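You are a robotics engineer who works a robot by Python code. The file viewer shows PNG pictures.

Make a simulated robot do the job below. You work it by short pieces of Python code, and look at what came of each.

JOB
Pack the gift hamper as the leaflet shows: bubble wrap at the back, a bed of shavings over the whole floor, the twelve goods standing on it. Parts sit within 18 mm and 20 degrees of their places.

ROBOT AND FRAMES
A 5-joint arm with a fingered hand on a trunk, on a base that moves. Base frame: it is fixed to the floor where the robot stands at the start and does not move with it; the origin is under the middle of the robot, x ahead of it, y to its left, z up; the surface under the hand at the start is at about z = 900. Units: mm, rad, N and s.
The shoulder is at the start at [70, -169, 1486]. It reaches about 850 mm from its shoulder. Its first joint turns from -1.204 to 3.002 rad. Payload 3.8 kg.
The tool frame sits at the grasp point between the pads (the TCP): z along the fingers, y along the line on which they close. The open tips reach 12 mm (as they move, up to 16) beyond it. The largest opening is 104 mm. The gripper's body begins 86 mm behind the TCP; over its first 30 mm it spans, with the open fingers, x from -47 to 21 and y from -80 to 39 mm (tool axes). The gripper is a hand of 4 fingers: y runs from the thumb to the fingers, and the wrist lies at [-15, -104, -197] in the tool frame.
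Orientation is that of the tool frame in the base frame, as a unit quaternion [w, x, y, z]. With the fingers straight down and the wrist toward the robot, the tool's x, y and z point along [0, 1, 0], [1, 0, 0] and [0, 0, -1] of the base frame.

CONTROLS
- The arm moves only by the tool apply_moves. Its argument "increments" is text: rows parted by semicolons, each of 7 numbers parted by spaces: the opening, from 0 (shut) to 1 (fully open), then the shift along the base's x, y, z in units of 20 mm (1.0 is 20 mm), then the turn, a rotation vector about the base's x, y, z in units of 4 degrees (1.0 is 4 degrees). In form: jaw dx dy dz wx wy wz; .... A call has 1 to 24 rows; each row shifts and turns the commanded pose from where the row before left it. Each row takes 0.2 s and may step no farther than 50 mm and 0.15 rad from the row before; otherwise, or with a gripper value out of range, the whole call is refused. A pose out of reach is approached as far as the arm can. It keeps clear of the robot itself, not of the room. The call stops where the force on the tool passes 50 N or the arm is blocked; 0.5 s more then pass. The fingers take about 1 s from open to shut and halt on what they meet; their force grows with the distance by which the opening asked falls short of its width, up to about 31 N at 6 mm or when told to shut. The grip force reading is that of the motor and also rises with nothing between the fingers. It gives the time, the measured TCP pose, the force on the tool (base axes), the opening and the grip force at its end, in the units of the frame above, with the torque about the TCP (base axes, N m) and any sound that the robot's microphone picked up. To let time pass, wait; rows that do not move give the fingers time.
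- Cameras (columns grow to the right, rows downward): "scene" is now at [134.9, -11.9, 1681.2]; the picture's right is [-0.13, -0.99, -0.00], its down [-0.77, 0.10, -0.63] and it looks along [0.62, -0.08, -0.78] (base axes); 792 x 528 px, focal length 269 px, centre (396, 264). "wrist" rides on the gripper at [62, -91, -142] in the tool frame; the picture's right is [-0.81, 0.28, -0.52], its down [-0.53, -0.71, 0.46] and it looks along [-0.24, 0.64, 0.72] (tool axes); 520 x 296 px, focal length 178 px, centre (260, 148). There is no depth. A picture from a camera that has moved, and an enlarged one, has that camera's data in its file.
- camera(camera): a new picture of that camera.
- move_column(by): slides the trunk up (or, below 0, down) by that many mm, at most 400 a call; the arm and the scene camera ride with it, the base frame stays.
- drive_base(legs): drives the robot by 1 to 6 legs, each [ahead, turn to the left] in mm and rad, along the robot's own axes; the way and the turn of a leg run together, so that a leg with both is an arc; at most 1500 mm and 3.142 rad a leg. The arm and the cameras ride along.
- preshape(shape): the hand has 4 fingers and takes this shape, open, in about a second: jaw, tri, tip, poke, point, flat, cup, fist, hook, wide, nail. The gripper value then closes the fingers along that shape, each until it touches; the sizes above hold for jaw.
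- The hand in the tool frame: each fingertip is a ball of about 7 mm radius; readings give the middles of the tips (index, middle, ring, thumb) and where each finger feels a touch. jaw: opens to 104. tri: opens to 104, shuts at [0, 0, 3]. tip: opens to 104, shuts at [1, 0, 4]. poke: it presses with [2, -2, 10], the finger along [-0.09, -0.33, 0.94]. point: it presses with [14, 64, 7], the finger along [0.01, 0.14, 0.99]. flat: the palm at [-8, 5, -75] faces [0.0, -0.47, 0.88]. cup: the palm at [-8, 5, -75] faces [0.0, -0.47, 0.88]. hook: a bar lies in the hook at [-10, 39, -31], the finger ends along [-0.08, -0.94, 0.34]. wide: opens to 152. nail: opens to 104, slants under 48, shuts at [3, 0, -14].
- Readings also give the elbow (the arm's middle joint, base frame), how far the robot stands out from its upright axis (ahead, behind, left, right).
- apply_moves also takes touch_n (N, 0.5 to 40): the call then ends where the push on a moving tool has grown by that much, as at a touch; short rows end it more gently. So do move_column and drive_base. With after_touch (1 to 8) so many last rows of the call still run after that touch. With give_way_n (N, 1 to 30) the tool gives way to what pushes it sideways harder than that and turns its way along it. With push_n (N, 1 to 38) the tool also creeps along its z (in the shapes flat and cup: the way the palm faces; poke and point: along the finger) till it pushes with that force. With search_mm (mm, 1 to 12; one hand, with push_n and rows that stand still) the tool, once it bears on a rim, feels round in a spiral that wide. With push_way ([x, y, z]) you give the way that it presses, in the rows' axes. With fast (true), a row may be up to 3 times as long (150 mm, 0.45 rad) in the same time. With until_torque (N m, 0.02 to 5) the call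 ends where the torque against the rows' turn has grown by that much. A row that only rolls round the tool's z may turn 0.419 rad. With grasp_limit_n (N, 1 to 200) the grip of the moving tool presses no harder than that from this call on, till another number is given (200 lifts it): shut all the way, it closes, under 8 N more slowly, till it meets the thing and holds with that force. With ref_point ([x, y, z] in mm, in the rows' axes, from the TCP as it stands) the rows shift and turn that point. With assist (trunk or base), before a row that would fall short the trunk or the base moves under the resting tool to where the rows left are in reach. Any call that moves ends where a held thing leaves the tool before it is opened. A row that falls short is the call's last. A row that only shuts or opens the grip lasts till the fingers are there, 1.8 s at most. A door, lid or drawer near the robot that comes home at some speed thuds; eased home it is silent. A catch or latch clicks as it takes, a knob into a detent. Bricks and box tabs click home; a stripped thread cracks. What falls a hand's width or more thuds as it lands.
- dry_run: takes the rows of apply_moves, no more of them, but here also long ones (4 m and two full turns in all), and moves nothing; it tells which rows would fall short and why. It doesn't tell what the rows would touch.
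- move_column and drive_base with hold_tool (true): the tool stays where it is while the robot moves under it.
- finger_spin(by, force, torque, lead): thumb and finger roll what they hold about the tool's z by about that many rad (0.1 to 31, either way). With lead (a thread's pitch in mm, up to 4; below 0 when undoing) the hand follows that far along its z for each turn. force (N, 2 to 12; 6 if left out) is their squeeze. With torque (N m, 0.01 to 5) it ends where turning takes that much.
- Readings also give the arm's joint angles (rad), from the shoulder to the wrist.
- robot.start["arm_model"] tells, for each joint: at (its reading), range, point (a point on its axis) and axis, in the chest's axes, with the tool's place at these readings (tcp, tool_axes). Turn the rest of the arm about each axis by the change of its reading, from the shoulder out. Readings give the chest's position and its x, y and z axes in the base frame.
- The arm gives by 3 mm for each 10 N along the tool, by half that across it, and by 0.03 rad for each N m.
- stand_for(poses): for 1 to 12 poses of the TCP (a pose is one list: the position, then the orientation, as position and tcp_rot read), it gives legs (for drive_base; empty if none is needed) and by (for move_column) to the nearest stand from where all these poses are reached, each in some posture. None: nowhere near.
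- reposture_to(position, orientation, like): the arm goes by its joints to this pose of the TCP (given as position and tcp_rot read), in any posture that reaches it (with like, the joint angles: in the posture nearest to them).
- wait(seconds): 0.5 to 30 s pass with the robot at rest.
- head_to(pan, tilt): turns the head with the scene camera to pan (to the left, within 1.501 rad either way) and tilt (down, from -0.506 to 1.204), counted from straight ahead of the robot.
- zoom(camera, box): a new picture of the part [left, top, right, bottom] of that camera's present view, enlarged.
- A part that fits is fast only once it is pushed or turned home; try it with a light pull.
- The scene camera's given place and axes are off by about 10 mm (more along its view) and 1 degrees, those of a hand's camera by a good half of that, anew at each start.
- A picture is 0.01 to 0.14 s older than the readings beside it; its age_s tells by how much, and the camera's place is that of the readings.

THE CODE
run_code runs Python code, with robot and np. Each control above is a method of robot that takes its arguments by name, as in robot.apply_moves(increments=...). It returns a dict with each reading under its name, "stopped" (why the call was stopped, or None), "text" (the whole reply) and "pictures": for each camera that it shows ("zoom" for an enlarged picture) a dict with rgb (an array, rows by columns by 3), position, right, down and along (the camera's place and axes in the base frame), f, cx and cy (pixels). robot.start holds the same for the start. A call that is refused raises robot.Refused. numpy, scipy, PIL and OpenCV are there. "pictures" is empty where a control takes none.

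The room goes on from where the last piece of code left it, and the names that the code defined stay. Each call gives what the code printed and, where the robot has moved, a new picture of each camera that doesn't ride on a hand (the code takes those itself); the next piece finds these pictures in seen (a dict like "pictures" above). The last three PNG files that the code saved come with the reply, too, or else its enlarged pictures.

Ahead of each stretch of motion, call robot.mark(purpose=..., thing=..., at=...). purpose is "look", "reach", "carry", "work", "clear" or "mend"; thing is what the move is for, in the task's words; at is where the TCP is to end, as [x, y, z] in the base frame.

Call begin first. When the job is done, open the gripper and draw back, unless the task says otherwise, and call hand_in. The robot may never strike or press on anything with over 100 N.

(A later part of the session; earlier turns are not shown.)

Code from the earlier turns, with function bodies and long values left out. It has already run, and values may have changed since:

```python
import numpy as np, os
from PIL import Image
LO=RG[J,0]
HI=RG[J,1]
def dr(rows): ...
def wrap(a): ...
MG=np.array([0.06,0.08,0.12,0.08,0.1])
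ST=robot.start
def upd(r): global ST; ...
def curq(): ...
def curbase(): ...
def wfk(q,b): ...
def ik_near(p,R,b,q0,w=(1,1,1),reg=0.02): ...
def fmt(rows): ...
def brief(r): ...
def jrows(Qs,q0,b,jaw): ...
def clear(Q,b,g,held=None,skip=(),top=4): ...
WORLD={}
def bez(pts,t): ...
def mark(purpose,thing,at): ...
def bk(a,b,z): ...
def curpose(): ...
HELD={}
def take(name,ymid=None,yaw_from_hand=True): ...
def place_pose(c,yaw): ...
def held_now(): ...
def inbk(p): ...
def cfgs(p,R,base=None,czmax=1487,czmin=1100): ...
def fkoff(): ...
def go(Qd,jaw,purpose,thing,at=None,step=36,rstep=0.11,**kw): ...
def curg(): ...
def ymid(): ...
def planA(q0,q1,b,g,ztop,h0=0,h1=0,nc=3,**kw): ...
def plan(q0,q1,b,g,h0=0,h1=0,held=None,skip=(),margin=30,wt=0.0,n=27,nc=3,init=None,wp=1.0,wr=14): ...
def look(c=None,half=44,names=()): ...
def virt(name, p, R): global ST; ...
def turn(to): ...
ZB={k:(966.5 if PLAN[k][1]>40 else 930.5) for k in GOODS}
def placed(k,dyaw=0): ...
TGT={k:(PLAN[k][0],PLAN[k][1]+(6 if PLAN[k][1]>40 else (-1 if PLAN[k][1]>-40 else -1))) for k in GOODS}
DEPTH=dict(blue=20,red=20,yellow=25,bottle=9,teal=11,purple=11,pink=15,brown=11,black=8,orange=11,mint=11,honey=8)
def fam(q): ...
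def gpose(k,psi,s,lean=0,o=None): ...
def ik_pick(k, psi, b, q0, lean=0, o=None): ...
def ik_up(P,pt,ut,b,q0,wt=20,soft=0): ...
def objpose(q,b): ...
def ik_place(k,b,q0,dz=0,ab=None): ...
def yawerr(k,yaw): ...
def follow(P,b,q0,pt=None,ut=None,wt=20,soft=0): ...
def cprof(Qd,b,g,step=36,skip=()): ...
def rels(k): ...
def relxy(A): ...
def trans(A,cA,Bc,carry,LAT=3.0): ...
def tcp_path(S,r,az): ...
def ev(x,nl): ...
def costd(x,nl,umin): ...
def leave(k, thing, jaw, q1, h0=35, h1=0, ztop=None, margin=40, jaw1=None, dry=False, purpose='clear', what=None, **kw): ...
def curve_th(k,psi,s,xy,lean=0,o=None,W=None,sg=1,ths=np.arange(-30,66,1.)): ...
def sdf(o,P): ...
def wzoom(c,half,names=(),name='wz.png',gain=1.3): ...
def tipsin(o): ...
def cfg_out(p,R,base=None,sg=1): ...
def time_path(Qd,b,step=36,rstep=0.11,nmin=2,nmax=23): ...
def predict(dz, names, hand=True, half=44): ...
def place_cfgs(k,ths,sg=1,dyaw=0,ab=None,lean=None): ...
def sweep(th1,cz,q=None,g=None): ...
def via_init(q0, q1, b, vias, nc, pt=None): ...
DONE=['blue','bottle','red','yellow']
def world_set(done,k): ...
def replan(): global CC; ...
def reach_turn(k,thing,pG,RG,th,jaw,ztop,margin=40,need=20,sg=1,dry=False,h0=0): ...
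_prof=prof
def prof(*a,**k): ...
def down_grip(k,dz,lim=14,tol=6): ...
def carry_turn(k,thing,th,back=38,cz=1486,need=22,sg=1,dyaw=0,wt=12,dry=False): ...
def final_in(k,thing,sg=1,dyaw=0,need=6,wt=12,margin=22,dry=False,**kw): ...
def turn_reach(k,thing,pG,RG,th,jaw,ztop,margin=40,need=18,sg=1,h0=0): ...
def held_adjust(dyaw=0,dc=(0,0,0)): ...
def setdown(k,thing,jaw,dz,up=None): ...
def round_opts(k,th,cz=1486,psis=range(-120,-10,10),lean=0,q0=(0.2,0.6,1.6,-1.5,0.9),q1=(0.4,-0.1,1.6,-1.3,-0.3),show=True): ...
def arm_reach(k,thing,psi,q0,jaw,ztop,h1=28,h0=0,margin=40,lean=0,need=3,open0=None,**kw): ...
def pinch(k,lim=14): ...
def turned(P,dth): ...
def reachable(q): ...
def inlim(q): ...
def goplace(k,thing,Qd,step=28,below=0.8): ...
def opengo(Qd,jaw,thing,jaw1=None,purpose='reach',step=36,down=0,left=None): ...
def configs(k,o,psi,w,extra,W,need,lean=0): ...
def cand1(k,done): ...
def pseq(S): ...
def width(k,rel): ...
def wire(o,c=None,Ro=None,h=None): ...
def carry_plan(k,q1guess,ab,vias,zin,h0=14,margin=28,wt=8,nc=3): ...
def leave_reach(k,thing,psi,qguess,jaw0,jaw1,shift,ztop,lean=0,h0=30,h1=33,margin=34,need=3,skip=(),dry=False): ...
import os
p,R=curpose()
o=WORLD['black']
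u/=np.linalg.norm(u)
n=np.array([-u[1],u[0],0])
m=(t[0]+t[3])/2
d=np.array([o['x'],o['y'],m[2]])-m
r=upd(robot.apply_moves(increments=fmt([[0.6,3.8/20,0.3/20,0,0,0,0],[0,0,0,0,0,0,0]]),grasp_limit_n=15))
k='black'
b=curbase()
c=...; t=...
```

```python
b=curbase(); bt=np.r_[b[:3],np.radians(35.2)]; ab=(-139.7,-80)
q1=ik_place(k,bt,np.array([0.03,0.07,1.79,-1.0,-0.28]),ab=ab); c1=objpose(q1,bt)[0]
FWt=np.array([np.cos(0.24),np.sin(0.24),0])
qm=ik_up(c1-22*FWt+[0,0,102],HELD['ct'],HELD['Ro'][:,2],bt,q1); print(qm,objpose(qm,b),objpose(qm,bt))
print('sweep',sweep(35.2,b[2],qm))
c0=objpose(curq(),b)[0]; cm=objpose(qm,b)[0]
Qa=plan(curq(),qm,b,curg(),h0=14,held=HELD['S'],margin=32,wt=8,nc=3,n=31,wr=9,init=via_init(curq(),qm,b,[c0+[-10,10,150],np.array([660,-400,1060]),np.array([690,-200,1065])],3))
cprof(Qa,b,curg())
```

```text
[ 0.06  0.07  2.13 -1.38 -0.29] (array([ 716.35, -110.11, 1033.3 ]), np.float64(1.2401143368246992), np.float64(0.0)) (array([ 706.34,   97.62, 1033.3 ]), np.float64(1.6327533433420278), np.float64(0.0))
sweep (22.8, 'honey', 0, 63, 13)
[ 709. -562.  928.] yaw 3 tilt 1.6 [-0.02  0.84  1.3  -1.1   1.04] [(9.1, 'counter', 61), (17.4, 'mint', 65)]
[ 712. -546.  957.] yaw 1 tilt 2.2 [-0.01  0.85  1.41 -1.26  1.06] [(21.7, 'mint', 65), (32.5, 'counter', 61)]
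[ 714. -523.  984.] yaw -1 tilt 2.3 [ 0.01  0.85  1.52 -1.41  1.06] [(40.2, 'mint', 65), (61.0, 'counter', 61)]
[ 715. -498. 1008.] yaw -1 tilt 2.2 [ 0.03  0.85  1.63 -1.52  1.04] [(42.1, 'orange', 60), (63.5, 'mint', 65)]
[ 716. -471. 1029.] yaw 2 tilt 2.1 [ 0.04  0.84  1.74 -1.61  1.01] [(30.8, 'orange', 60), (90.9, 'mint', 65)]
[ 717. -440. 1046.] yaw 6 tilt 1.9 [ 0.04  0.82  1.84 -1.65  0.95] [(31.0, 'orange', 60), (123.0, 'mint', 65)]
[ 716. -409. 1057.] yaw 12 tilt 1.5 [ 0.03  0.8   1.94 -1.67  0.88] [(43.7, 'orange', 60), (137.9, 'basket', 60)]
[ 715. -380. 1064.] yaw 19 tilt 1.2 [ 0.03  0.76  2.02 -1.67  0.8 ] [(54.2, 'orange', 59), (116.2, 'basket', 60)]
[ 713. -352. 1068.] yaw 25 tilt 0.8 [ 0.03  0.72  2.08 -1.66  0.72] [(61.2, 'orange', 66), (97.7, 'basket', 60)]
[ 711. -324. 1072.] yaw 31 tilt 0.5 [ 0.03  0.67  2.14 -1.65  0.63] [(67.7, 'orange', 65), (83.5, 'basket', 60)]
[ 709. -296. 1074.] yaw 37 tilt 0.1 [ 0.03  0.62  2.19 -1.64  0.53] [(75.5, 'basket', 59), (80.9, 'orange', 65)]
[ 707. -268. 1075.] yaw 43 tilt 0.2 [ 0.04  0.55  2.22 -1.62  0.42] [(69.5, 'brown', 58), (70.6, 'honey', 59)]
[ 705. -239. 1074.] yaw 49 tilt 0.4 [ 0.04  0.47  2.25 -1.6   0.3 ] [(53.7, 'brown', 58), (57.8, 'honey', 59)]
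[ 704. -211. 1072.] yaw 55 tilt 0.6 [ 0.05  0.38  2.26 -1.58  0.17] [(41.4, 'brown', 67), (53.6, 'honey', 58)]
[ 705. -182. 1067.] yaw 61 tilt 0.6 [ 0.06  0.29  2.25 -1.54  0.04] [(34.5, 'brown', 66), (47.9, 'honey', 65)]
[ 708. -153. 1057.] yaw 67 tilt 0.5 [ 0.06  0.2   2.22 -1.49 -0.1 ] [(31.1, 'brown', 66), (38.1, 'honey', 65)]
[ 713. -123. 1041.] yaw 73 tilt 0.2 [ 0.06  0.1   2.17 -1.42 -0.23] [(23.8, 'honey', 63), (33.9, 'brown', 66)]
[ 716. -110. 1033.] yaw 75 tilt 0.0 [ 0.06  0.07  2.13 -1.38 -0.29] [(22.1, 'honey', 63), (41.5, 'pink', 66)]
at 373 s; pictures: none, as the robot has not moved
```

```python
z1=robot.zoom(camera='scene',box=[140,150,308,280])['pictures']['zoom']; Image.fromarray(z1['rgb']).save('l1.png')
z2=robot.zoom(camera='scene',box=[215,195,415,365])['pictures']['zoom']; Image.fromarray(z2['rgb']).save('l2.png')
print(sorted(os.listdir('.'))[:200])
```

```text
['.link', '.mark', '.new', '.shown', 'a.png', 'b.png', 'b1.png', 'b2.png', 'bk.png', 'c.png', 'ch.png', 'ch1.png', 'ch2.png', 'floor.png', 'l1.png', 'l2.png', 'leaf.png', 'look.png', 'now.json', 'o1.png', 'o2.png', 'pics', 'plan.png', 'printed.txt', 'r.png', 's0.png', 'w.png', 'w0.png', 'wz.png', 'z1.png', 'z2.png', 'z3.png', 'za.png', 'zb.png', 'zf.png', 'zg.png', 'zg2.png', 'zh.png', 'zt.png', 'zw.png']
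at 373 s; pictures: l1.png, l2.png
```

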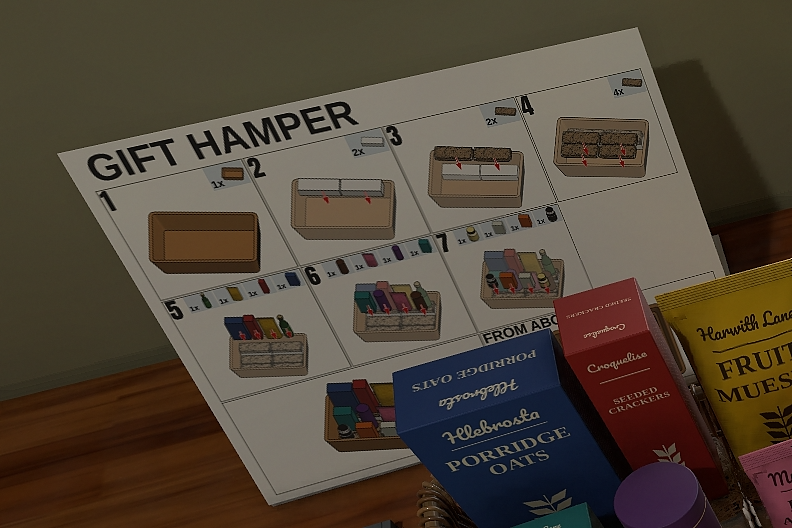

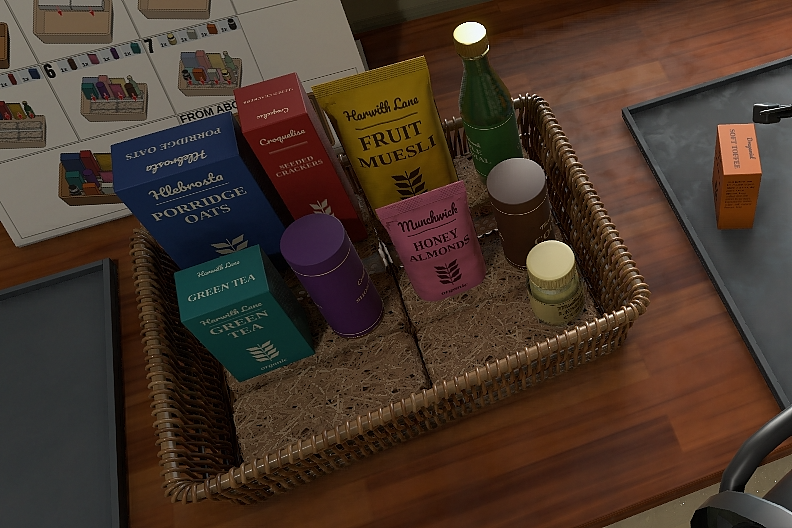

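```python
pT=wfk(q1,bt)[0]
r=go(Qa,0,'carry','black jar',at=pT)
assert not r['stopped'] and r.get('touch') and r['touch'][0] and r['touch'][3]
print('sweep',sweep(35.2,curbase()[2])); assert sweep(35.2,curbase()[2])[0]>15
turn(np.radians(35.2))
robot_look=look(held_now()[0]+[0,0,40]); print(ST.get('touch'),ST['force'],curq(),fkoff())
```

```text
go 18 rows; stopped None pos [ 723.  -109.1 1109. ] err [ 1.2  -1.43 -1.73] rot err [ 0.03  0.04 -0.08] F [-0.1, 0.5, -2.6] gap 34.8 14.8 cz 1483.5 [('touch', [[0.4, 15.5, 3.1], None, None, [0.2, -27.5, 0.3]])]
sweep (21.4, 'honey', 0, 63, 13)
turn None [189.7 -32.1] 35.01548937765384 [711.9, 98.6, 1107.5]
held at [-129.79  -99.21] 1030.0678223333778 yaw 97.37606052568248 tilt 0.06327192272399902
[[1.6, 16.0, 3.3], None, None, [0.2, -27.8, 0.0]] [-0.2, -0.7, -2.7] [ 0.06  0.07  2.13 -1.37 -0.28] [-0.14  0.79 -1.38]
at 379 s; pictures: scene, look.png
```

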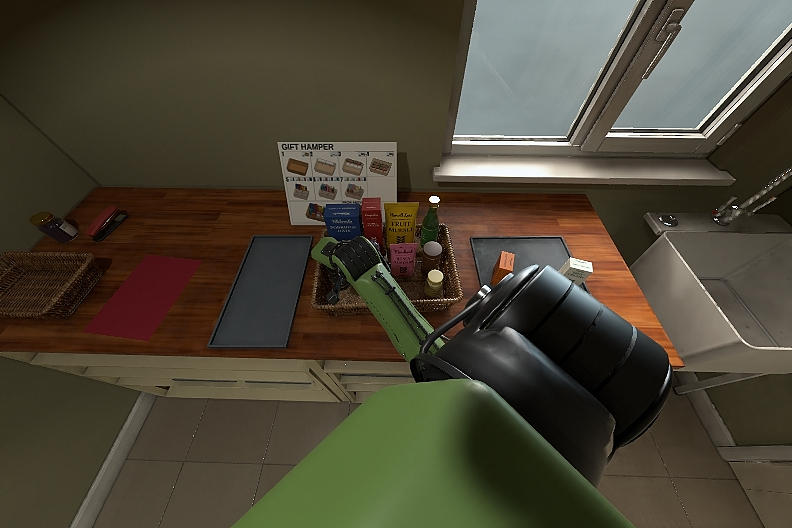

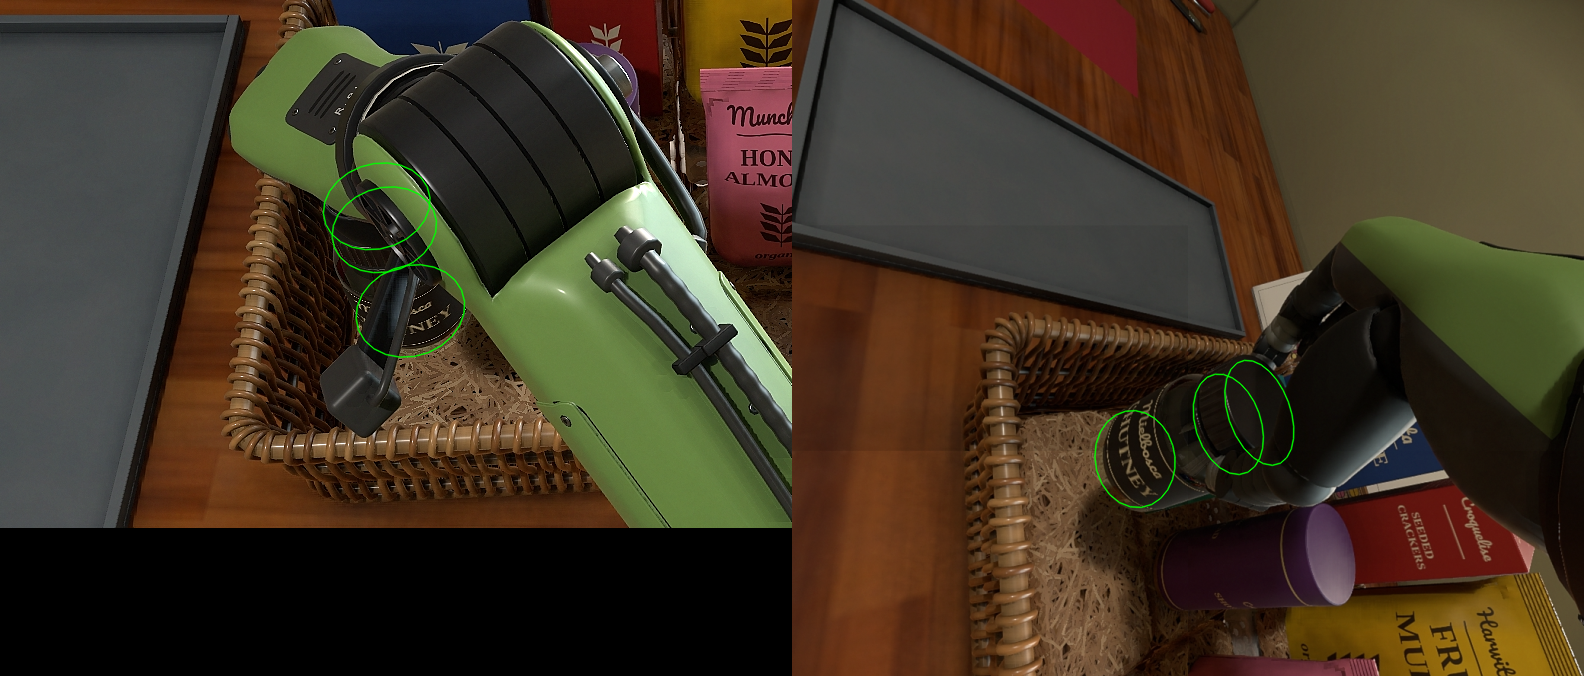

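```python
b=curbase(); c=objpose(curq(),b)[0]
P=bez([c,bk(ab[0]+2,ab[1]-3,1020),bk(*ab,985),bk(*ab,ZB[k]+14)],np.linspace(0,1,25))
Qd=follow(P,b,curq()); cprof(Qd,b,curg(),step=18)
print(WORLD['basket'])
print(clear(Qd,b,curg(),None,top=3))
```

```text
[ 714.   96. 1025.] yaw -83 tilt 0.0 [ 0.07  0.07  2.09 -1.34 -0.28] [(29.7, 'basket', 60), (41.5, 'teal', 65)]
[ 721.   99. 1012.] yaw -83 tilt 0.0 [ 0.07  0.07  2.04 -1.29 -0.28] [(24.5, 'basket', 60), (35.4, 'teal', 65)]
[724. 101. 997.] yaw -83 tilt 0.0 [ 0.06  0.07  1.99 -1.23 -0.28] [(23.2, 'basket', 60), (32.0, 'teal', 65)]
[726. 102. 982.] yaw -83 tilt 0.0 [ 0.05  0.07  1.95 -1.18 -0.28] [(23.9, 'basket', 60), (30.1, 'teal', 65)]
[727. 103. 967.] yaw -83 tilt 0.0 [ 0.04  0.07  1.9  -1.13 -0.28] [(23.4, 'basket', 60), (25.8, 'teal', 26)]
[728. 103. 952.] yaw -83 tilt 0.0 [ 0.03  0.07  1.86 -1.07 -0.28] [(15.4, 'teal', 26), (20.3, 'B2', 58)]
[728. 103. 945.] yaw -82 tilt 0.0 [ 0.03  0.07  1.84 -1.05 -0.28] [(12.7, 'teal', 26), (13.5, 'B2', 62)]
{'t': 'k', 'x': np.float64(797.5164904804152), 'y': np.float64(-42.212416060976885), 'yaw': np.float64(-0.0715584993317675), 'd': 245, 'w': 374, 'z0': 905, 'z1': 1000}
[(12.7, 'teal', 24, 26), (33.4, 'basket', 24, 34), (71.2, 'purple', 22, 29)]
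at 379 s; pictures: none, as the robot has not moved
```

```python
r=goplace('black','black jar',Qd,step=24)
look(held_now()[0]+[0,0,50]); print(robot.wait(seconds=0.5)['force'] if False else '')
```

```text
goplace 9 None F [0.2, 0.3, -2.7] None at [-139.69  -82.37] 931.4 tilt 0.2 [[2.1, 16.0, 3.1], None, None, [1.3, -27.3, -1.1]] []
held at [-139.69  -82.37] 931.379781221888 yaw 97.52572717039561 tilt 0.203531481121317
at 381 s; pictures: scene, look.png
```

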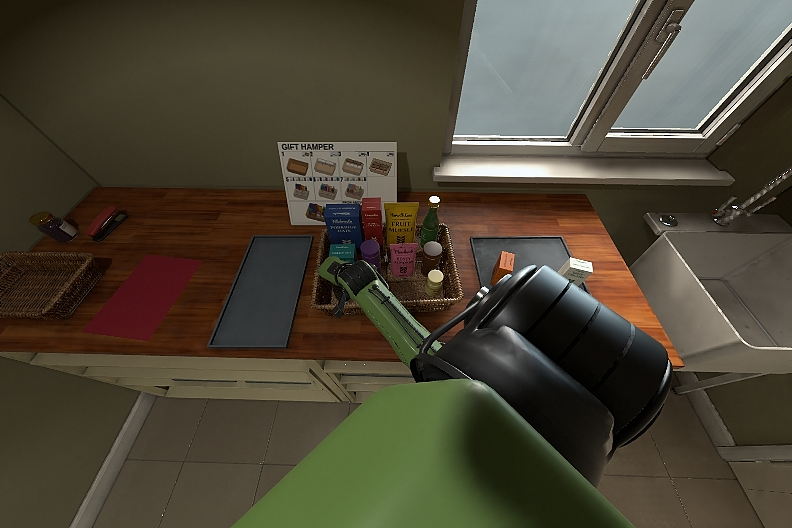

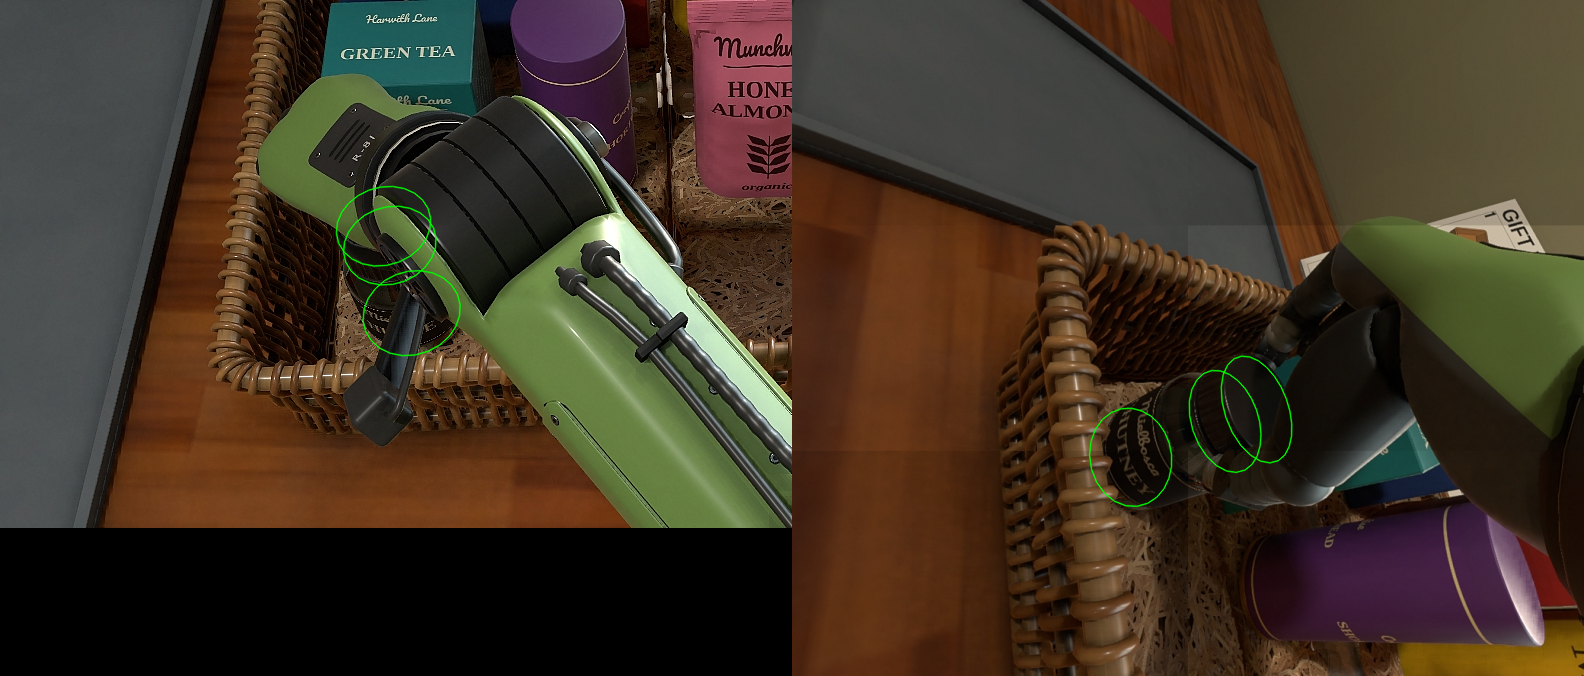

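```python
import copy
HELD_save=dict(HELD); Wsave=dict(WORLD)
c,yaw,t=held_now(); ob_=dict(HELD['o']); ob_.update(x=c[0],y=c[1],yaw=yaw,z0=ZB['black']-1,z1=ZB['black']-1+HELD['h'])
print(LO,HI,MG)
print(WORLD['mint'],WORLD['orange'])
```

```text
[-1.15 -0.4   0.03 -2.01 -3.  ] [2.97 2.57 2.51 2.01 3.  ] [0.06 0.08 0.12 0.08 0.1 ]
{'t': 'b', 'x': np.float64(704.2634946183366), 'y': np.float64(-641.638684361144), 'yaw': np.float64(-0.4611869207169418), 'd': np.float64(38.61828382960563), 'w': np.float64(63.896687577065016), 'z0': np.float64(904.4742833608943), 'z1': np.float64(998.6719056298252)} {'t': 'b', 'x': np.float64(745.5002779026065), 'y': np.float64(-416.18950873596094), 'yaw': np.float64(-0.4678817690660706), 'd': np.float64(68.69680609767995), 'w': np.float64(38.86622851131816), 'z0': np.float64(904.4742833608943), 'z1': np.float64(1003.7621879139967)}
at 381 s; pictures: none, as the robot has not moved
```

```python
def enum(k,th0,th1,others,leans=(0,4,8),sides=range(-20,21,4),dyaws=(0,),dps=(0,),show=True):
    keepW=dict(WORLD); keepH=dict(HELD); out=[]; xy=curbase()[:2]
    try:
        WORLD['black']=ob_
        for n in others: WORLD[n]=placed(n)
        o=WORLD[k]
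        for j in range(4):
          w=o['d'] if j%2==0 else o['w']
          for dp_ in dps:
            psi=wrap(o['yaw']+j*np.pi/2+np.radians(dp_))
            for ln in leans:
                for s in sides:
                    p,R=gpose(k,psi,np.radians(s),np.radians(ln)); L=cfgs(p,R,np.r_[xy,np.radians(th0)],czmax=1488,czmin=1200)
                    if not L: continue
                    virt(k,p,R); y0=placed(k)['yaw']
                    for rnd in (0,1):
                        for dy in dyaws:
                            p1,R1=place_pose(bk(*TGT[k],ZB[k]),y0+rnd*np.pi+np.radians(dy))
                            for cz1,q1 in cfgs(p1,R1,np.r_[xy,np.radians(th1)],czmax=1488,czmin=1200):
                                b1=np.r_[xy,cz1,np.radians(th1)]; c1=min(clear(q1,b1+[0,0,h,0],w+8,None,skip=(k,),top=1)[0] for h in (0,25,50))
                                for cz0,q0 in L:
                                    c0=clear(q0,np.r_[xy,cz0,np.radians(th0)],min(w+24,104),None,skip=(k,),top=1)[0]
                                    out.append(dict(k=k,psi=psi,lean=ln,s=s,cz0=cz0,q0=q0,c0=c0,dy=dy,cz1=cz1,q1=q1,c1=c1,w=w,psi1=np.arctan2(R1[1,1],R1[0,1])))
    finally:
        WORLD.clear(); WORLD.update(keepW); HELD.clear(); HELD.update(keepH)
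    if show:
        for e in out: print(k,'psi %.0f lean %d s %d cz %.0f'%(np.degrees(e['psi']),e['lean'],e['s'],e['cz0']),e['q0'].round(2),e['c0'][:2],'-> psi %.0f dy %d cz %.0f'%(np.degrees(e['psi1']),e['dy'],e['cz1']),e['q1'].round(2),e['c1'][:2])
    return out
E1=enum('mint',35,35,[],sides=range(-20,21,2))
E2=enum('orange',35,35,[],sides=range(-20,21,2))
```

```text
mint psi -26 lean 0 s -4 cz 1452 [-1.06  1.26  0.78  0.17  2.15] (76.6, 'counter') -> psi -4 dy 0 cz 1451 [-0.19  0.54  2.12 -1.5   0.88] (18.9, 'basket')
mint psi -26 lean 0 s -2 cz 1452 [-1.03  1.24  0.74  0.22  2.14] (76.6, 'counter') -> psi -4 dy 0 cz 1473 [-0.22  0.53  2.06 -1.4   0.91] (18.9, 'basket')
mint psi -26 lean 0 s 14 cz 1419 [-0.83  1.17  0.39  0.69  2.15] (76.9, 'counter') -> psi -4 dy 0 cz 1391 [-1.05  2.07  2.26 -0.96  2.77] (18.9, 'basket')
mint psi -26 lean 0 s 16 cz 1410 [-0.81  1.17  0.34  0.75  2.16] (77.0, 'counter') -> psi -4 dy 0 cz 1385 [-0.99  1.97  2.27 -0.93  2.69] (18.9, 'basket')
mint psi -26 lean 0 s 18 cz 1400 [-0.79  1.17  0.29  0.82  2.18] (77.0, 'counter') -> psi -4 dy 0 cz 1381 [-0.95  1.89  2.27 -0.9   2.61] (18.9, 'basket')
mint psi -26 lean 0 s 20 cz 1388 [-0.77  1.17  0.24  0.89  2.19] (77.1, 'counter') -> psi -4 dy 0 cz 1379 [-0.9   1.8   2.27 -0.87  2.54] (18.9, 'basket')
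mint psi -26 lean 4 s -8 cz 1472 [-0.97  1.2   0.82  0.01  2.01] (74.6, 'counter') -> psi -4 dy 0 cz 1355 [-0.06  0.61  2.34 -1.84  0.82] (18.1, 'basket')
mint psi -26 lean 4 s -6 cz 1474 [-0.93  1.18  0.77  0.07  1.99] (74.5, 'counter') -> psi -4 dy 0 cz 1379 [-0.13  0.61  2.3  -1.72  0.87] (18.1, 'basket')
mint psi -26 lean 4 s -4 cz 1475 [-0.9   1.16  0.73  0.13  1.98] (74.5, 'counter') -> psi -4 dy 0 cz 1400 [-0.18  0.61  2.26 -1.62  0.92] (18.1, 'basket')
mint psi -26 lean 4 s -2 cz 1475 [-0.87  1.14  0.68  0.18  1.97] (74.5, 'counter') -> psi -4 dy 0 cz 1419 [-0.22  0.61  2.22 -1.52  0.96] (18.1, 'basket')
mint psi -26 lean 4 s 0 cz 1474 [-0.84  1.13  0.64  0.24  1.97] (74.5, 'counter') -> psi -4 dy 0 cz 1437 [-0.26  0.6   2.18 -1.42  0.99] (18.1, 'basket')
mint psi -26 lean 4 s 2 cz 1472 [-0.82  1.12  0.59  0.3   1.97] (74.5, 'counter') -> psi -4 dy 0 cz 1454 [-0.29  0.6   2.14 -1.33  1.02] (18.1, 'basket')
mint psi -26 lean 4 s 4 cz 1469 [-0.79  1.12  0.55  0.37  1.97] (74.5, 'counter') -> psi -4 dy 0 cz 1469 [-0.31  0.59  2.09 -1.24  1.05] (18.1, 'basket')
mint psi -26 lean 4 s 6 cz 1464 [-0.78  1.11  0.5   0.43  1.98] (74.5, 'counter') -> psi -4 dy 0 cz 1485 [-0.33  0.59  2.05 -1.16  1.07] (18.1, 'basket')
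mint psi -26 lean 4 s 12 cz 1446 [-0.72  1.11  0.37  0.61  2.01] (74.5, 'counter') -> psi -4 dy 0 cz 1379 [-1.05  2.09  2.32 -1.08  2.76] (18.1, 'basket')
mint psi -26 lean 4 s 14 cz 1437 [-0.71  1.11  0.32  0.68  2.03] (74.5, 'counter') -> psi -4 dy 0 cz 1370 [-0.98  1.99  2.33 -1.05  2.66] (18.1, 'basket')
mint psi -26 lean 4 s 16 cz 1428 [-0.7   1.11  0.28  0.74  2.05] (74.5, 'counter') -> psi -4 dy 0 cz 1366 [-0.92  1.88  2.34 -1.02  2.56] (18.1, 'basket')
mint psi -26 lean 4 s 18 cz 1417 [-0.68  1.12  0.23  0.81  2.07] (74.5, 'counter') -> psi -4 dy 0 cz 1364 [-0.87  1.77  2.33 -0.99  2.47] (18.1, 'basket')
mint psi -26 lean 4 s 20 cz 1404 [-0.67  1.12  0.18  0.88  2.09] (74.5, 'counter') -> psi -4 dy 0 cz 1366 [-0.82  1.67  2.32 -0.95  2.38] (18.1, 'basket')
mint psi -26 lean 8 s 6 cz 1484 [-0.6   1.04  0.37  0.46  1.82] (71.8, 'counter') -> psi -4 dy 0 cz 1424 [-0.36  0.7   2.23 -1.29  1.17] (17.5, 'basket')
mint psi -26 lean 8 s 8 cz 1477 [-0.6   1.04  0.33  0.52  1.84] (71.8, 'counter') -> psi -4 dy 0 cz 1434 [-0.38  0.71  2.2  -1.21  1.2 ] (17.5, 'basket')
mint psi -26 lean 8 s 10 cz 1469 [-0.59  1.04  0.29  0.58  1.86] (71.8, 'counter') -> psi -4 dy 0 cz 1367 [-1.06  2.14  2.36 -1.2   2.78] (17.5, 'basket')
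mint psi -26 lean 8 s 10 cz 1469 [-0.59  1.04  0.29  0.58  1.86] (71.8, 'counter') -> psi -4 dy 0 cz 1442 [-0.41  0.72  2.17 -1.14  1.24] (17.5, 'basket')
mint psi -26 lean 8 s 12 cz 1460 [-0.58  1.05  0.26  0.64  1.88] (71.8, 'counter') -> psi -4 dy 0 cz 1354 [-0.97  2.01  2.39 -1.17  2.65] (17.5, 'basket')
mint psi -26 lean 8 s 12 cz 1460 [-0.58  1.05  0.26  0.64  1.88] (71.8, 'counter') -> psi -4 dy 0 cz 1449 [-0.43  0.72  2.15 -1.07  1.27] (17.5, 'basket')
mint psi -26 lean 8 s 14 cz 1450 [-0.58  1.06  0.22  0.71  1.91] (71.8, 'counter') -> psi -4 dy 0 cz 1455 [-0.45  0.73  2.13 -1.01  1.31] (17.6, 'basket')
mint psi -26 lean 8 s 16 cz 1439 [-0.57  1.06  0.18  0.77  1.93] (71.9, 'counter') -> psi -4 dy 0 cz 1459 [-0.47  0.74  2.11 -0.95  1.34] (17.6, 'basket')
orange psi 63 lean 0 s 6 cz 1397 [-1.04  1.52  0.86  1.08  1.16] (81.9, 'counter') -> psi -4 dy 0 cz 1346 [ 0.14  0.35  2.26 -1.85  0.77] (-1.8, 'purple')
orange psi 63 lean 0 s 8 cz 1387 [-1.04  1.53  0.83  1.13  1.2 ] (81.9, 'counter') -> psi -4 dy 0 cz 1390 [ 0.04  0.35  2.19 -1.66  0.82] (-2.0, 'purple')
orange psi 63 lean 0 s 10 cz 1376 [-1.05  1.55  0.8   1.19  1.23] (81.9, 'counter') -> psi -4 dy 0 cz 1428 [-0.03  0.34  2.11 -1.49  0.86] (-2.0, 'purple')
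orange psi 63 lean 0 s 12 cz 1364 [-1.05  1.56  0.77  1.25  1.26] (82.0, 'counter') -> psi -4 dy 0 cz 1462 [-0.09  0.33  2.03 -1.34  0.88] (-2.0, 'purple')
orange psi 63 lean 4 s 8 cz 1378 [-0.99  1.5   0.79  1.2   1.17] (79.6, 'counter') -> psi -4 dy 0 cz 1313 [ 0.17  0.37  2.35 -1.88  0.78] (0.6, 'purple')
orange psi 63 lean 4 s 10 cz 1366 [-0.99  1.51  0.76  1.26  1.21] (79.6, 'counter') -> psi -4 dy 0 cz 1355 [ 0.05  0.38  2.29 -1.69  0.84] (0.5, 'purple')
orange psi 63 lean 4 s 12 cz 1354 [-1.    1.53  0.73  1.31  1.24] (79.6, 'counter') -> psi -4 dy 0 cz 1388 [-0.03  0.38  2.23 -1.54  0.89] (0.5, 'purple')
orange psi 63 lean 4 s 14 cz 1340 [-1.    1.55  0.7   1.37  1.28] (79.6, 'counter') -> psi -4 dy 0 cz 1417 [-0.09  0.37  2.16 -1.4   0.92] (0.5, 'purple')
orange psi 63 lean 4 s 16 cz 1326 [-1.    1.56  0.66  1.43  1.31] (79.6, 'counter') -> psi -4 dy 0 cz 1445 [-0.14  0.37  2.09 -1.26  0.95] (0.6, 'purple')
orange psi 63 lean 4 s 18 cz 1310 [-1.    1.58  0.63  1.5   1.35] (79.6, 'counter') -> psi -4 dy 0 cz 1472 [-0.17  0.36  2.02 -1.13  0.97] (0.7, 'purple')
orange psi 63 lean 8 s 12 cz 1343 [-0.94  1.5   0.69  1.38  1.23] (76.9, 'counter') -> psi -4 dy 0 cz 1322 [ 0.06  0.41  2.37 -1.72  0.87] (3.3, 'purple')
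orange psi 63 lean 8 s 14 cz 1329 [-0.94  1.52  0.66  1.44  1.27] (76.9, 'counter') -> psi -4 dy 0 cz 1351 [-0.03  0.41  2.32 -1.57  0.92] (3.3, 'purple')
orange psi 63 lean 8 s 16 cz 1313 [-0.94  1.53  0.62  1.5   1.3 ] (76.9, 'counter') -> psi -4 dy 0 cz 1376 [-0.09  0.42  2.28 -1.44  0.96] (3.3, 'purple')
orange psi 63 lean 8 s 18 cz 1296 [-0.94  1.55  0.58  1.57  1.34] (76.9, 'counter') -> psi -4 dy 0 cz 1398 [-0.14  0.42  2.22 -1.32  1.  ] (3.4, 'purple')
orange psi 63 lean 8 s 20 cz 1278 [-0.93  1.57  0.54  1.64  1.38] (77.0, 'counter') -> psi -4 dy 0 cz 1419 [-0.19  0.42  2.17 -1.2   1.03] (3.5, 'purple')
at 381 s; pictures: none, as the robot has not moved
```

```python
import time; t0=time.time()
TGT['orange']=(-50,-82)
EO=[]
for th0,th1 in ((35,35),(35,40),(35,45),(28,28),(20,20),(20,35),(12,12),(12,35),(28,42)):
    L=enum('orange',th0,th1,['mint'],leans=(0,5,10),sides=range(-15,21,3),dyaws=(0,),show=False)
    for e in L: e.update(th0=th0,th1=th1)
    L=[e for e in L if e['c1'][0]>7]; EO+=L
    L.sort(key=lambda e:np.abs(e['q0']-e['q1']).sum()+abs(e['cz0']-e['cz1'])/100+(1486-max(e['cz0'],e['cz1']))/100)
    for e in L[:5]: print(th0,th1,'psi %.0f lean %d s %d cz %.0f'%(np.degrees(e['psi']),e['lean'],e['s'],e['cz0']),e['q0'].round(2),e['c0'][:2],'-> psi %.0f dy %d cz %.0f'%(np.degrees(e['psi1']),e['dy'],e['cz1']),e['q1'].round(2),e['c1'][:2])
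print(time.time()-t0)
```

```text
35 35 psi 63 lean 10 s 15 cz 1314 [-0.91  1.51  0.62  1.51  1.28] (75.6, 'counter') -> psi -4 dy 0 cz 1328 [-0.01  0.43  2.39 -1.61  0.93] (8.7, 'purple')
35 35 psi 63 lean 10 s 18 cz 1289 [-0.91  1.54  0.56  1.6   1.34] (75.6, 'counter') -> psi -4 dy 0 cz 1361 [-0.11  0.44  2.33 -1.42  1.  ] (8.8, 'purple')
35 40 psi 63 lean 10 s 15 cz 1314 [-0.91  1.51  0.62  1.51  1.28] (75.6, 'counter') -> psi -4 dy 0 cz 1362 [-0.19  0.6   2.36 -1.47  1.17] (8.7, 'purple')
35 40 psi 63 lean 10 s 18 cz 1289 [-0.91  1.54  0.56  1.6   1.34] (75.6, 'counter') -> psi -4 dy 0 cz 1377 [-0.25  0.62  2.33 -1.35  1.24] (8.8, 'purple')
35 45 psi 63 lean 10 s 12 cz 1337 [-0.92  1.49  0.67  1.42  1.23] (75.6, 'counter') -> psi -4 dy 0 cz 1369 [-0.29  0.76  2.37 -1.5   1.36] (8.7, 'purple')
35 45 psi 63 lean 10 s 15 cz 1314 [-0.91  1.51  0.62  1.51  1.28] (75.6, 'counter') -> psi -4 dy 0 cz 1376 [-0.35  0.8   2.36 -1.4   1.45] (8.7, 'purple')
35 45 psi 63 lean 10 s 18 cz 1289 [-0.91  1.54  0.56  1.6   1.34] (75.6, 'counter') -> psi -4 dy 0 cz 1378 [-0.4   0.85  2.35 -1.32  1.55] (8.8, 'purple')
20 35 psi -27 lean 10 s -15 cz 1449 [-0.25  0.88  1.69 -1.17  1.1 ] (73.2, 'counter') -> psi 86 dy 0 cz 1282 [-0.6   1.99  2.19 -0.13  1.27] (12.4, 'mint')
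20 35 psi -27 lean 10 s -12 cz 1466 [-0.26  0.87  1.65 -1.08  1.14] (73.1, 'counter') -> psi 86 dy 0 cz 1282 [-0.6   2.01  2.16 -0.05  1.31] (12.4, 'mint')
20 35 psi -27 lean 10 s -9 cz 1482 [-0.27  0.85  1.6  -0.99  1.17] (73.1, 'counter') -> psi 86 dy 0 cz 1280 [-0.6   2.03  2.12  0.03  1.36] (12.4, 'mint')
20 35 psi -27 lean 10 s 3 cz 1406 [-1.    1.72  1.8  -0.76  2.39] (73.0, 'counter') -> psi 86 dy 0 cz 1250 [-0.57  2.1   1.98  0.35  1.56] (12.4, 'mint')
20 35 psi -27 lean 10 s 6 cz 1407 [-0.89  1.58  1.79 -0.71  2.25] (73.0, 'counter') -> psi 86 dy 0 cz 1236 [-0.55  2.11  1.94  0.44  1.61] (12.4, 'mint')
12 35 psi -27 lean 10 s 6 cz 1370 [-1.02  2.    1.84 -0.72  2.58] (73.0, 'counter') -> psi 86 dy 0 cz 1236 [-0.55  2.11  1.94  0.44  1.61] (12.4, 'mint')
12 35 psi -27 lean 10 s 9 cz 1360 [-0.94  1.9   1.85 -0.67  2.49] (73.0, 'counter') -> psi 86 dy 0 cz 1217 [-0.52  2.13  1.9   0.53  1.68] (10.9, 'purple')
12 35 psi -27 lean 5 s 9 cz 1381 [-1.04  2.    1.77 -0.56  2.64] (77.6, 'counter') -> psi 86 dy 0 cz 1225 [-0.56  2.22  1.9   0.52  1.72] (11.3, 'purple')
12 35 psi -27 lean 0 s 12 cz 1388 [-1.06  2.01  1.7  -0.41  2.69] (82.0, 'counter') -> psi 86 dy 0 cz 1212 [-0.57  2.31  1.85  0.61  1.82] (7.9, 'purple')
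12 35 psi -27 lean 10 s -15 cz 1391 [-0.01  0.76  1.8  -1.34  0.8 ] (73.2, 'counter') -> psi 86 dy 0 cz 1282 [-0.6   1.99  2.19 -0.13  1.27] (12.4, 'mint')
28 42 psi -27 lean 5 s 9 cz 1480 [-0.82  1.27  1.55 -0.49  2.08] (77.6, 'counter') -> psi 86 dy 0 cz 1345 [-0.79  1.97  1.84  0.37  1.49] (11.3, 'purple')
28 42 psi -27 lean 10 s -15 cz 1486 [-0.47  0.99  1.61 -1.06  1.4 ] (73.2, 'counter') -> psi 86 dy 0 cz 1371 [-0.74  1.68  2.1  -0.17  1.  ] (12.4, 'mint')
28 42 psi -27 lean 5 s 6 cz 1466 [-0.92  1.4   1.61 -0.57  2.21] (77.6, 'counter') -> psi 86 dy 0 cz 1353 [-0.8   1.96  1.88  0.29  1.44] (11.9, 'black')
28 42 psi -27 lean 5 s 3 cz 1457 [-1.03  1.53  1.65 -0.63  2.34] (77.6, 'counter') -> psi 86 dy 0 cz 1359 [-0.8   1.94  1.91  0.22  1.4 ] (11.9, 'black')
28 42 psi -27 lean 0 s 9 cz 1466 [-1.02  1.51  1.56 -0.42  2.39] (81.9, 'counter') -> psi 86 dy 0 cz 1351 [-0.84  2.06  1.84  0.34  1.55] (11.4, 'black')
37.683098793029785
at 381 s; pictures: none, as the robot has not moved
```

```python
TGT['orange']=(-50,-80)
def showL(L,tag,n=5,key=None):
    L.sort(key=key or (lambda e:np.abs(e['q0']-e['q1']).sum()+abs(e['cz0']-e['cz1'])/100+(1486-max(e['cz0'],e['cz1']))/100))
    for e in L[:n]: print(tag,e['k'],'psi %.0f lean %d s %d cz %.0f'%(np.degrees(e['psi']),e['lean'],e['s'],e['cz0']),e['q0'].round(2),e['c0'][:2],'-> psi %.0f dy %d cz %.0f'%(np.degrees(e['psi1']),e['dy'],e['cz1']),e['q1'].round(2),e['c1'][:2])
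for th0,th1 in ((35,35),(35,40),(35,45)):
    L=enum('orange',th0,th1,[],leans=(0,4,8,10),sides=range(-18,12,2),dps=(0,-4),dyaws=(0,-5),show=False); L=[e for e in L if e['c1'][0]>9]; showL(L,(th0,th1),6)
for th0,th1 in ((35,35),(40,40),(45,45),(40,35)):
    L=enum('mint',th0,th1,['orange'],leans=(0,4,8),sides=range(-10,21,2),show=False); L=[e for e in L if e['c1'][0]>9]; showL(L,(th0,th1),4)
```

```text
(35, 35) orange psi -27 lean 10 s -8 cz 1486 [-0.88  1.24  1.61 -0.87  2.  ] (73.1, 'counter') -> psi 81 dy -5 cz 1281 [-0.6   2.03  2.14 -0.05  1.43] (14.0, 'black')
(35, 35) orange psi -31 lean 10 s -4 cz 1486 [-0.91  1.26  1.61 -0.85  2.12] (73.1, 'counter') -> psi 81 dy -5 cz 1277 [-0.6   2.05  2.09  0.05  1.48] (13.9, 'black')
(35, 35) orange psi -27 lean 10 s -8 cz 1486 [-0.88  1.24  1.61 -0.87  2.  ] (73.1, 'counter') -> psi 86 dy 0 cz 1277 [-0.6   2.04  2.1   0.06  1.38] (13.5, 'black')
(35, 35) orange psi -31 lean 10 s -4 cz 1486 [-0.91  1.26  1.61 -0.85  2.12] (73.1, 'counter') -> psi 86 dy 0 cz 1270 [-0.59  2.06  2.05  0.16  1.44] (13.5, 'black')
(35, 35) orange psi -31 lean 4 s 2 cz 1486 [-1.09  1.42  1.57 -0.63  2.42] (78.5, 'counter') -> psi 81 dy -5 cz 1271 [-0.63  2.19  2.01  0.21  1.65] (12.1, 'black')
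(35, 35) orange psi -31 lean 4 s 2 cz 1486 [-1.09  1.42  1.57 -0.63  2.42] (78.5, 'counter') -> psi 86 dy 0 cz 1259 [-0.61  2.21  1.98  0.31  1.61] (11.7, 'black')
(35, 40) orange psi -27 lean 10 s -8 cz 1486 [-0.88  1.24  1.61 -0.87  2.  ] (73.1, 'counter') -> psi 81 dy -5 cz 1348 [-0.72  1.81  2.09 -0.1   1.24] (14.0, 'black')
(35, 40) orange psi -27 lean 10 s -8 cz 1486 [-0.88  1.24  1.61 -0.87  2.  ] (73.1, 'counter') -> psi 86 dy 0 cz 1346 [-0.72  1.83  2.05  0.01  1.2 ] (13.5, 'black')
(35, 40) orange psi -31 lean 10 s -4 cz 1486 [-0.91  1.26  1.61 -0.85  2.12] (73.1, 'counter') -> psi 81 dy -5 cz 1346 [-0.72  1.84  2.04  0.    1.31] (13.9, 'black')
(35, 40) orange psi -31 lean 4 s 2 cz 1486 [-1.09  1.42  1.57 -0.63  2.42] (78.5, 'counter') -> psi 81 dy -5 cz 1343 [-0.77  2.    1.97  0.12  1.49] (12.1, 'black')
(35, 40) orange psi -31 lean 10 s -4 cz 1486 [-0.91  1.26  1.61 -0.85  2.12] (73.1, 'counter') -> psi 86 dy 0 cz 1343 [-0.72  1.86  2.    0.1   1.27] (13.5, 'black')
(35, 40) orange psi -31 lean 4 s 2 cz 1486 [-1.09  1.42  1.57 -0.63  2.42] (78.5, 'counter') -> psi 86 dy 0 cz 1338 [-0.77  2.02  1.94  0.21  1.45] (11.7, 'black')
(35, 45) orange psi -27 lean 10 s -8 cz 1486 [-0.88  1.24  1.61 -0.87  2.  ] (73.1, 'counter') -> psi 81 dy -5 cz 1400 [-0.78  1.61  2.01 -0.09  1.1 ] (14.0, 'black')
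(35, 45) orange psi -27 lean 10 s -8 cz 1486 [-0.88  1.24  1.61 -0.87  2.  ] (73.1, 'counter') -> psi 86 dy 0 cz 1399 [-0.79  1.64  1.97  0.01  1.06] (13.5, 'black')
(35, 45) orange psi -31 lean 10 s -4 cz 1486 [-0.91  1.26  1.61 -0.85  2.12] (73.1, 'counter') -> psi 81 dy -5 cz 1398 [-0.79  1.65  1.97 -0.    1.17] (13.9, 'black')
(35, 45) orange psi -31 lean 10 s -4 cz 1486 [-0.91  1.26  1.61 -0.85  2.12] (73.1, 'counter') -> psi 86 dy 0 cz 1395 [-0.8   1.69  1.93  0.1   1.14] (13.5, 'black')
(35, 45) orange psi -31 lean 4 s 2 cz 1486 [-1.09  1.42  1.57 -0.63  2.42] (78.5, 'counter') -> psi 81 dy -5 cz 1393 [-0.85  1.83  1.92  0.09  1.37] (12.1, 'black')
(35, 45) orange psi -31 lean 4 s 2 cz 1486 [-1.09  1.42  1.57 -0.63  2.42] (78.5, 'counter') -> psi 86 dy 0 cz 1390 [-0.86  1.86  1.88  0.18  1.33] (11.7, 'black')
(35, 35) mint psi -26 lean 8 s 14 cz 1450 [-0.58  1.06  0.22  0.71  1.91] (71.8, 'counter') -> psi -4 dy 0 cz 1455 [-0.45  0.73  2.13 -1.01  1.31] (17.6, 'basket')
(35, 35) mint psi -26 lean 8 s 12 cz 1460 [-0.58  1.05  0.26  0.64  1.88] (71.8, 'counter') -> psi -4 dy 0 cz 1449 [-0.43  0.72  2.15 -1.07  1.27] (17.5, 'basket')
(35, 35) mint psi -26 lean 8 s 16 cz 1439 [-0.57  1.06  0.18  0.77  1.93] (71.9, 'counter') -> psi -4 dy 0 cz 1459 [-0.47  0.74  2.11 -0.95  1.34] (17.6, 'basket')
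(35, 35) mint psi -26 lean 8 s 10 cz 1469 [-0.59  1.04  0.29  0.58  1.86] (71.8, 'counter') -> psi -4 dy 0 cz 1442 [-0.41  0.72  2.17 -1.14  1.24] (17.5, 'basket')
(40, 40) mint psi -26 lean 4 s 4 cz 1469 [-0.75  1.04  0.34  0.5   1.96] (74.5, 'counter') -> psi -4 dy 0 cz 1478 [-0.44  0.73  2.09 -1.2   1.27] (18.1, 'basket')
(40, 40) mint psi -26 lean 4 s 6 cz 1462 [-0.73  1.04  0.29  0.57  1.97] (74.5, 'counter') -> psi -4 dy 0 cz 1485 [-0.46  0.73  2.07 -1.13  1.3 ] (18.1, 'basket')
(40, 40) mint psi -26 lean 4 s 2 cz 1475 [-0.77  1.04  0.39  0.43  1.95] (74.5, 'counter') -> psi -4 dy 0 cz 1469 [-0.42  0.73  2.12 -1.26  1.24] (18.1, 'basket')
(40, 40) mint psi -26 lean 4 s 0 cz 1480 [-0.79  1.05  0.44  0.37  1.94] (74.5, 'counter') -> psi -4 dy 0 cz 1459 [-0.39  0.72  2.15 -1.33  1.2 ] (18.1, 'basket')
(45, 45) mint psi -26 lean 4 s 0 cz 1471 [-0.75  0.99  0.21  0.52  1.94] (74.5, 'counter') -> psi -4 dy 0 cz 1471 [-0.54  0.86  2.13 -1.27  1.44] (18.1, 'basket')
(45, 45) mint psi -26 lean 4 s 2 cz 1462 [-0.73  0.99  0.16  0.59  1.95] (74.5, 'counter') -> psi -4 dy 0 cz 1474 [-0.56  0.88  2.12 -1.22  1.48] (18.1, 'basket')
(45, 45) mint psi -26 lean 4 s -2 cz 1479 [-0.76  0.98  0.26  0.45  1.93] (74.5, 'counter') -> psi -4 dy 0 cz 1466 [-0.51  0.84  2.14 -1.33  1.39] (18.1, 'basket')
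(45, 45) mint psi -26 lean 4 s -4 cz 1485 [-0.78  0.98  0.32  0.38  1.92] (74.5, 'counter') -> psi -4 dy 0 cz 1460 [-0.49  0.83  2.16 -1.39  1.35] (18.1, 'basket')
(40, 35) mint psi -26 lean 4 s 4 cz 1469 [-0.75  1.04  0.34  0.5   1.96] (74.5, 'counter') -> psi -4 dy 0 cz 1469 [-0.31  0.59  2.09 -1.24  1.05] (18.1, 'basket')
(40, 35) mint psi -26 lean 4 s 6 cz 1462 [-0.73  1.04  0.29  0.57  1.97] (74.5, 'counter') -> psi -4 dy 0 cz 1485 [-0.33  0.59  2.05 -1.16  1.07] (18.1, 'basket')
(40, 35) mint psi -26 lean 4 s 2 cz 1475 [-0.77  1.04  0.39  0.43  1.95] (74.5, 'counter') -> psi -4 dy 0 cz 1454 [-0.29  0.6   2.14 -1.33  1.02] (18.1, 'basket')
(40, 35) mint psi -26 lean 4 s 0 cz 1480 [-0.79  1.05  0.44  0.37  1.94] (74.5, 'counter') -> psi -4 dy 0 cz 1437 [-0.26  0.6   2.18 -1.42  0.99] (18.1, 'basket')
at 381 s; pictures: none, as the robot has not moved
```

```python
b=curbase(); print(b,ST['trunk travel left (down, up)'])
keepH=dict(HELD)
for ps in (-27,-30):
  for ln in (4,6,7,8,10):
    for q0 in ([-0.88,1.24,1.61,-0.87,2.0],[-0.8,1.1,1.4,-0.4,2.0]):
        q,s,e=ik_pick('orange',np.radians(ps),b,np.array(q0),np.radians(ln))
        print(ps,ln,'s %.1f e %.3f'%(s,e),q.round(2))
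HELD.clear(); HELD.update(keepH)
```

```text
[ 189.8   -31.3  1483.5     0.61] [-936.0, 4.0]
-27 4 s -1.2 e 0.000 [-1.12  1.46  1.57 -0.63  2.38]
-27 4 s -1.2 e 0.000 [-1.12  1.46  1.57 -0.63  2.38]
-27 6 s -2.4 e 0.000 [-1.05  1.39  1.59 -0.7   2.28]
-27 6 s -2.4 e 0.000 [-1.05  1.39  1.59 -0.7   2.28]
-27 7 s -3.3 e 0.000 [-1.02  1.36  1.6  -0.73  2.23]
-27 7 s -3.3 e 0.000 [-1.02  1.36  1.6  -0.73  2.23]
-27 8 s -4.4 e 0.000 [-0.99  1.33  1.61 -0.77  2.18]
-27 8 s -4.4 e 0.000 [-0.99  1.33  1.61 -0.77  2.18]
-27 10 s -7.5 e 0.000 [-0.91  1.26  1.62 -0.86  2.04]
-27 10 s -7.5 e 0.000 [-0.91  1.26  1.62 -0.86  2.04]
-30 4 s 0.9 e 0.000 [-1.12  1.45  1.57 -0.64  2.44]
-30 4 s 0.9 e 0.000 [-1.12  1.45  1.57 -0.64  2.44]
-30 6 s -0.2 e 0.000 [-1.06  1.39  1.59 -0.7   2.35]
-30 6 s -0.2 e 0.000 [-1.06  1.39  1.59 -0.7   2.35]
-30 7 s -1.0 e 0.000 [-1.03  1.37  1.6  -0.73  2.3 ]
-30 7 s -1.0 e 0.000 [-1.03  1.37  1.6  -0.73  2.3 ]
-30 8 s -1.9 e 0.000 [-0.99  1.34  1.6  -0.77  2.25]
-30 8 s -1.9 e 0.000 [-0.99  1.34  1.6  -0.77  2.25]
-30 10 s -4.6 e 0.000 [-0.92  1.28  1.62 -0.85  2.13]
-30 10 s -4.6 e 0.000 [-0.92  1.28  1.62 -0.85  2.13]
at 381 s; pictures: none, as the robot has not moved
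```

```python
DEPTH['orange']=11
WORLD['black']=ob_; HELD_black=dict(HELD); HELD.clear()
b=curbase(); q=curq(); p,R,_,_=wfk(q,b); ty=R[:,1]*[1,1,0]; ty/=np.linalg.norm(ty)
qd=ik_near(p-[0,0,2],R,b,q); qs=ik_near(p-[0,0,1]-4*ty,R,b,qd)
qg,s,e=ik_pick('orange',np.radians(-27),b,np.array([-1.02,1.36,1.6,-0.73,2.23]),np.radians(7)); print(qg,s,e)
Qd=planA(qs,qg,b,80,1090,h0=30,h1=30,margin=34)
_prof(Qd,b,75)
print(clear(Qd[:40],b,64,top=4,skip=('black',)),clear(Qd[40:],b,95,top=3))
```

```text
[-1.01  1.35  1.59 -0.73  2.22] -3.2405396878508883 8.808637375068429e-08
[ 729.  104. 1032.] [-13.  -3.  73.] elb 1146 6.6 black 35
[ 716.   89. 1058.] [-12.  -3.  71.] elb 1145 16.6 black 33
[ 703.   59. 1072.] [-10.  -2.  66.] elb 1147 32.0 teal 10
[ 696.   25. 1082.] [-9. -2. 61.] elb 1155 42.2 teal 10
[ 694.   -7. 1089.] [-8. -1. 56.] elb 1168 38.5 purple 10
[ 695.  -39. 1093.] [-8. -1. 51.] elb 1186 37.4 purple 10
[ 698.  -69. 1095.] [-9. -1. 47.] elb 1210 43.3 purple 10
[ 702.  -99. 1096.] [-9. -0. 42.] elb 1238 47.5 pink 10
[ 707. -130. 1095.] [-10.   0.  38.] elb 1270 39.8 pink 10
[ 712. -160. 1092.] [-11.   1.  33.] elb 1303 35.7 pink 10
[ 717. -191. 1088.] [-12.   1.  29.] elb 1336 34.4 brown 10
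[ 723. -223. 1082.] [-13.   1.  24.] elb 1366 31.7 brown 10
[ 728. -254. 1075.] [-14.   1.  20.] elb 1393 35.9 brown 10
[ 732. -287. 1067.] [-15.   0.  15.] elb 1414 53.2 basket 33
[ 736. -321. 1057.] [-15.  -1.  10.] elb 1430 54.4 basket 33
[ 739. -354. 1046.] [-14.  -2.   6.] elb 1440 49.9 orange 33
[ 742. -388. 1035.] [-12.  -3.   1.] elb 1444 22.4 orange 33
[ 745. -416. 1023.] [-8. -4. -4.] elb 1445 2.8 orange 33
[ 745. -416. 1007.] [-3. -1. -2.] elb 1443 1.0 orange 33
[ 745. -417.  997.] [-0.  0. -0.] elb 1431 1.1 orange 35
[ 745. -416.  993.] [-0. -0. -0.] elb 1420 0.9 orange 36
[(14.7, 'teal', 0, 26), (20.3, 'basket', 0, 10), (41.8, 'purple', 32, 10), (58.6, 'pink', 39, 10)] [(6.8, 'orange', 56, 36), (28.2, 'pink', 9, 10), (32.9, 'brown', 16, 10)]
at 381 s; pictures: none, as the robot has not moved
```

```python
Qd=planA(qs,qg,b,84,1090,h0=32,h1=34,margin=34)
cA=clear(Qd[:40],b,64,top=4); cB=clear(Qd[40:],b,98,top=3); print(cA,cB)
assert clear(Qd[:40],b,64,top=1,skip=('black',))[0][0]>9 and cB[0][0]>5
Qs=time_path(Qd,b,36,nmax=21); n=len(Qs); print(n)
jw=[0,0.62,0.62]+list(np.interp(np.arange(n),[n*0.25,n*0.65],[0.62,0.95]))
rows=jrows(np.r_[[qd,qd,qs],Qs],q,b,jw); d=dr(rows); assert not d.get('would fall short'),d['text']; assert len(rows)<=24
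DONE.append('black')
mark('reach','orange box',wfk(qg,b)[0]); r=upd(robot.apply_moves(increments=fmt(rows)))
print(r['stopped'],r['position'],np.array(r['position'])-wfk(qg,b)[0],r['force'],[(x,r[x]) for x in r if x=='touch' or 'sound' in x],curq())
predict(0,['orange']); look(names=['orange'])
```

```text
[(1.8, 'black', 3, 33), (14.7, 'teal', 0, 26), (20.3, 'basket', 0, 10), (45.0, 'purple', 32, 10)] [(7.1, 'orange', 56, 16), (29.1, 'pink', 8, 10), (32.5, 'brown', 16, 10)]
21
None [744.5, -417.7, 992.0] [-0.86 -1.24 -0.78] [0.3, 0.1, 0.4] [] [-0.99  1.34  1.59 -0.73  2.2 ]
orange tips (along d, along w, below top) [[54.1, -1.9, -9.2], [-9.6, -7.9, 36.3], [-13.4, -23.7, 43.1], [-56.6, -1.6, -20.4]] half 34.34840304883998 19.43311425565908
[[(6.4, 'orange', 0, 16), (73.4, 'counter', 0, 33)], [(6.4, 'orange', 0, 16), (73.4, 'counter', 0, 33)], [(6.4, 'orange', 0, 16), (73.4, 'counter', 0, 33)]]
at 388 s; pictures: scene, look.png
```

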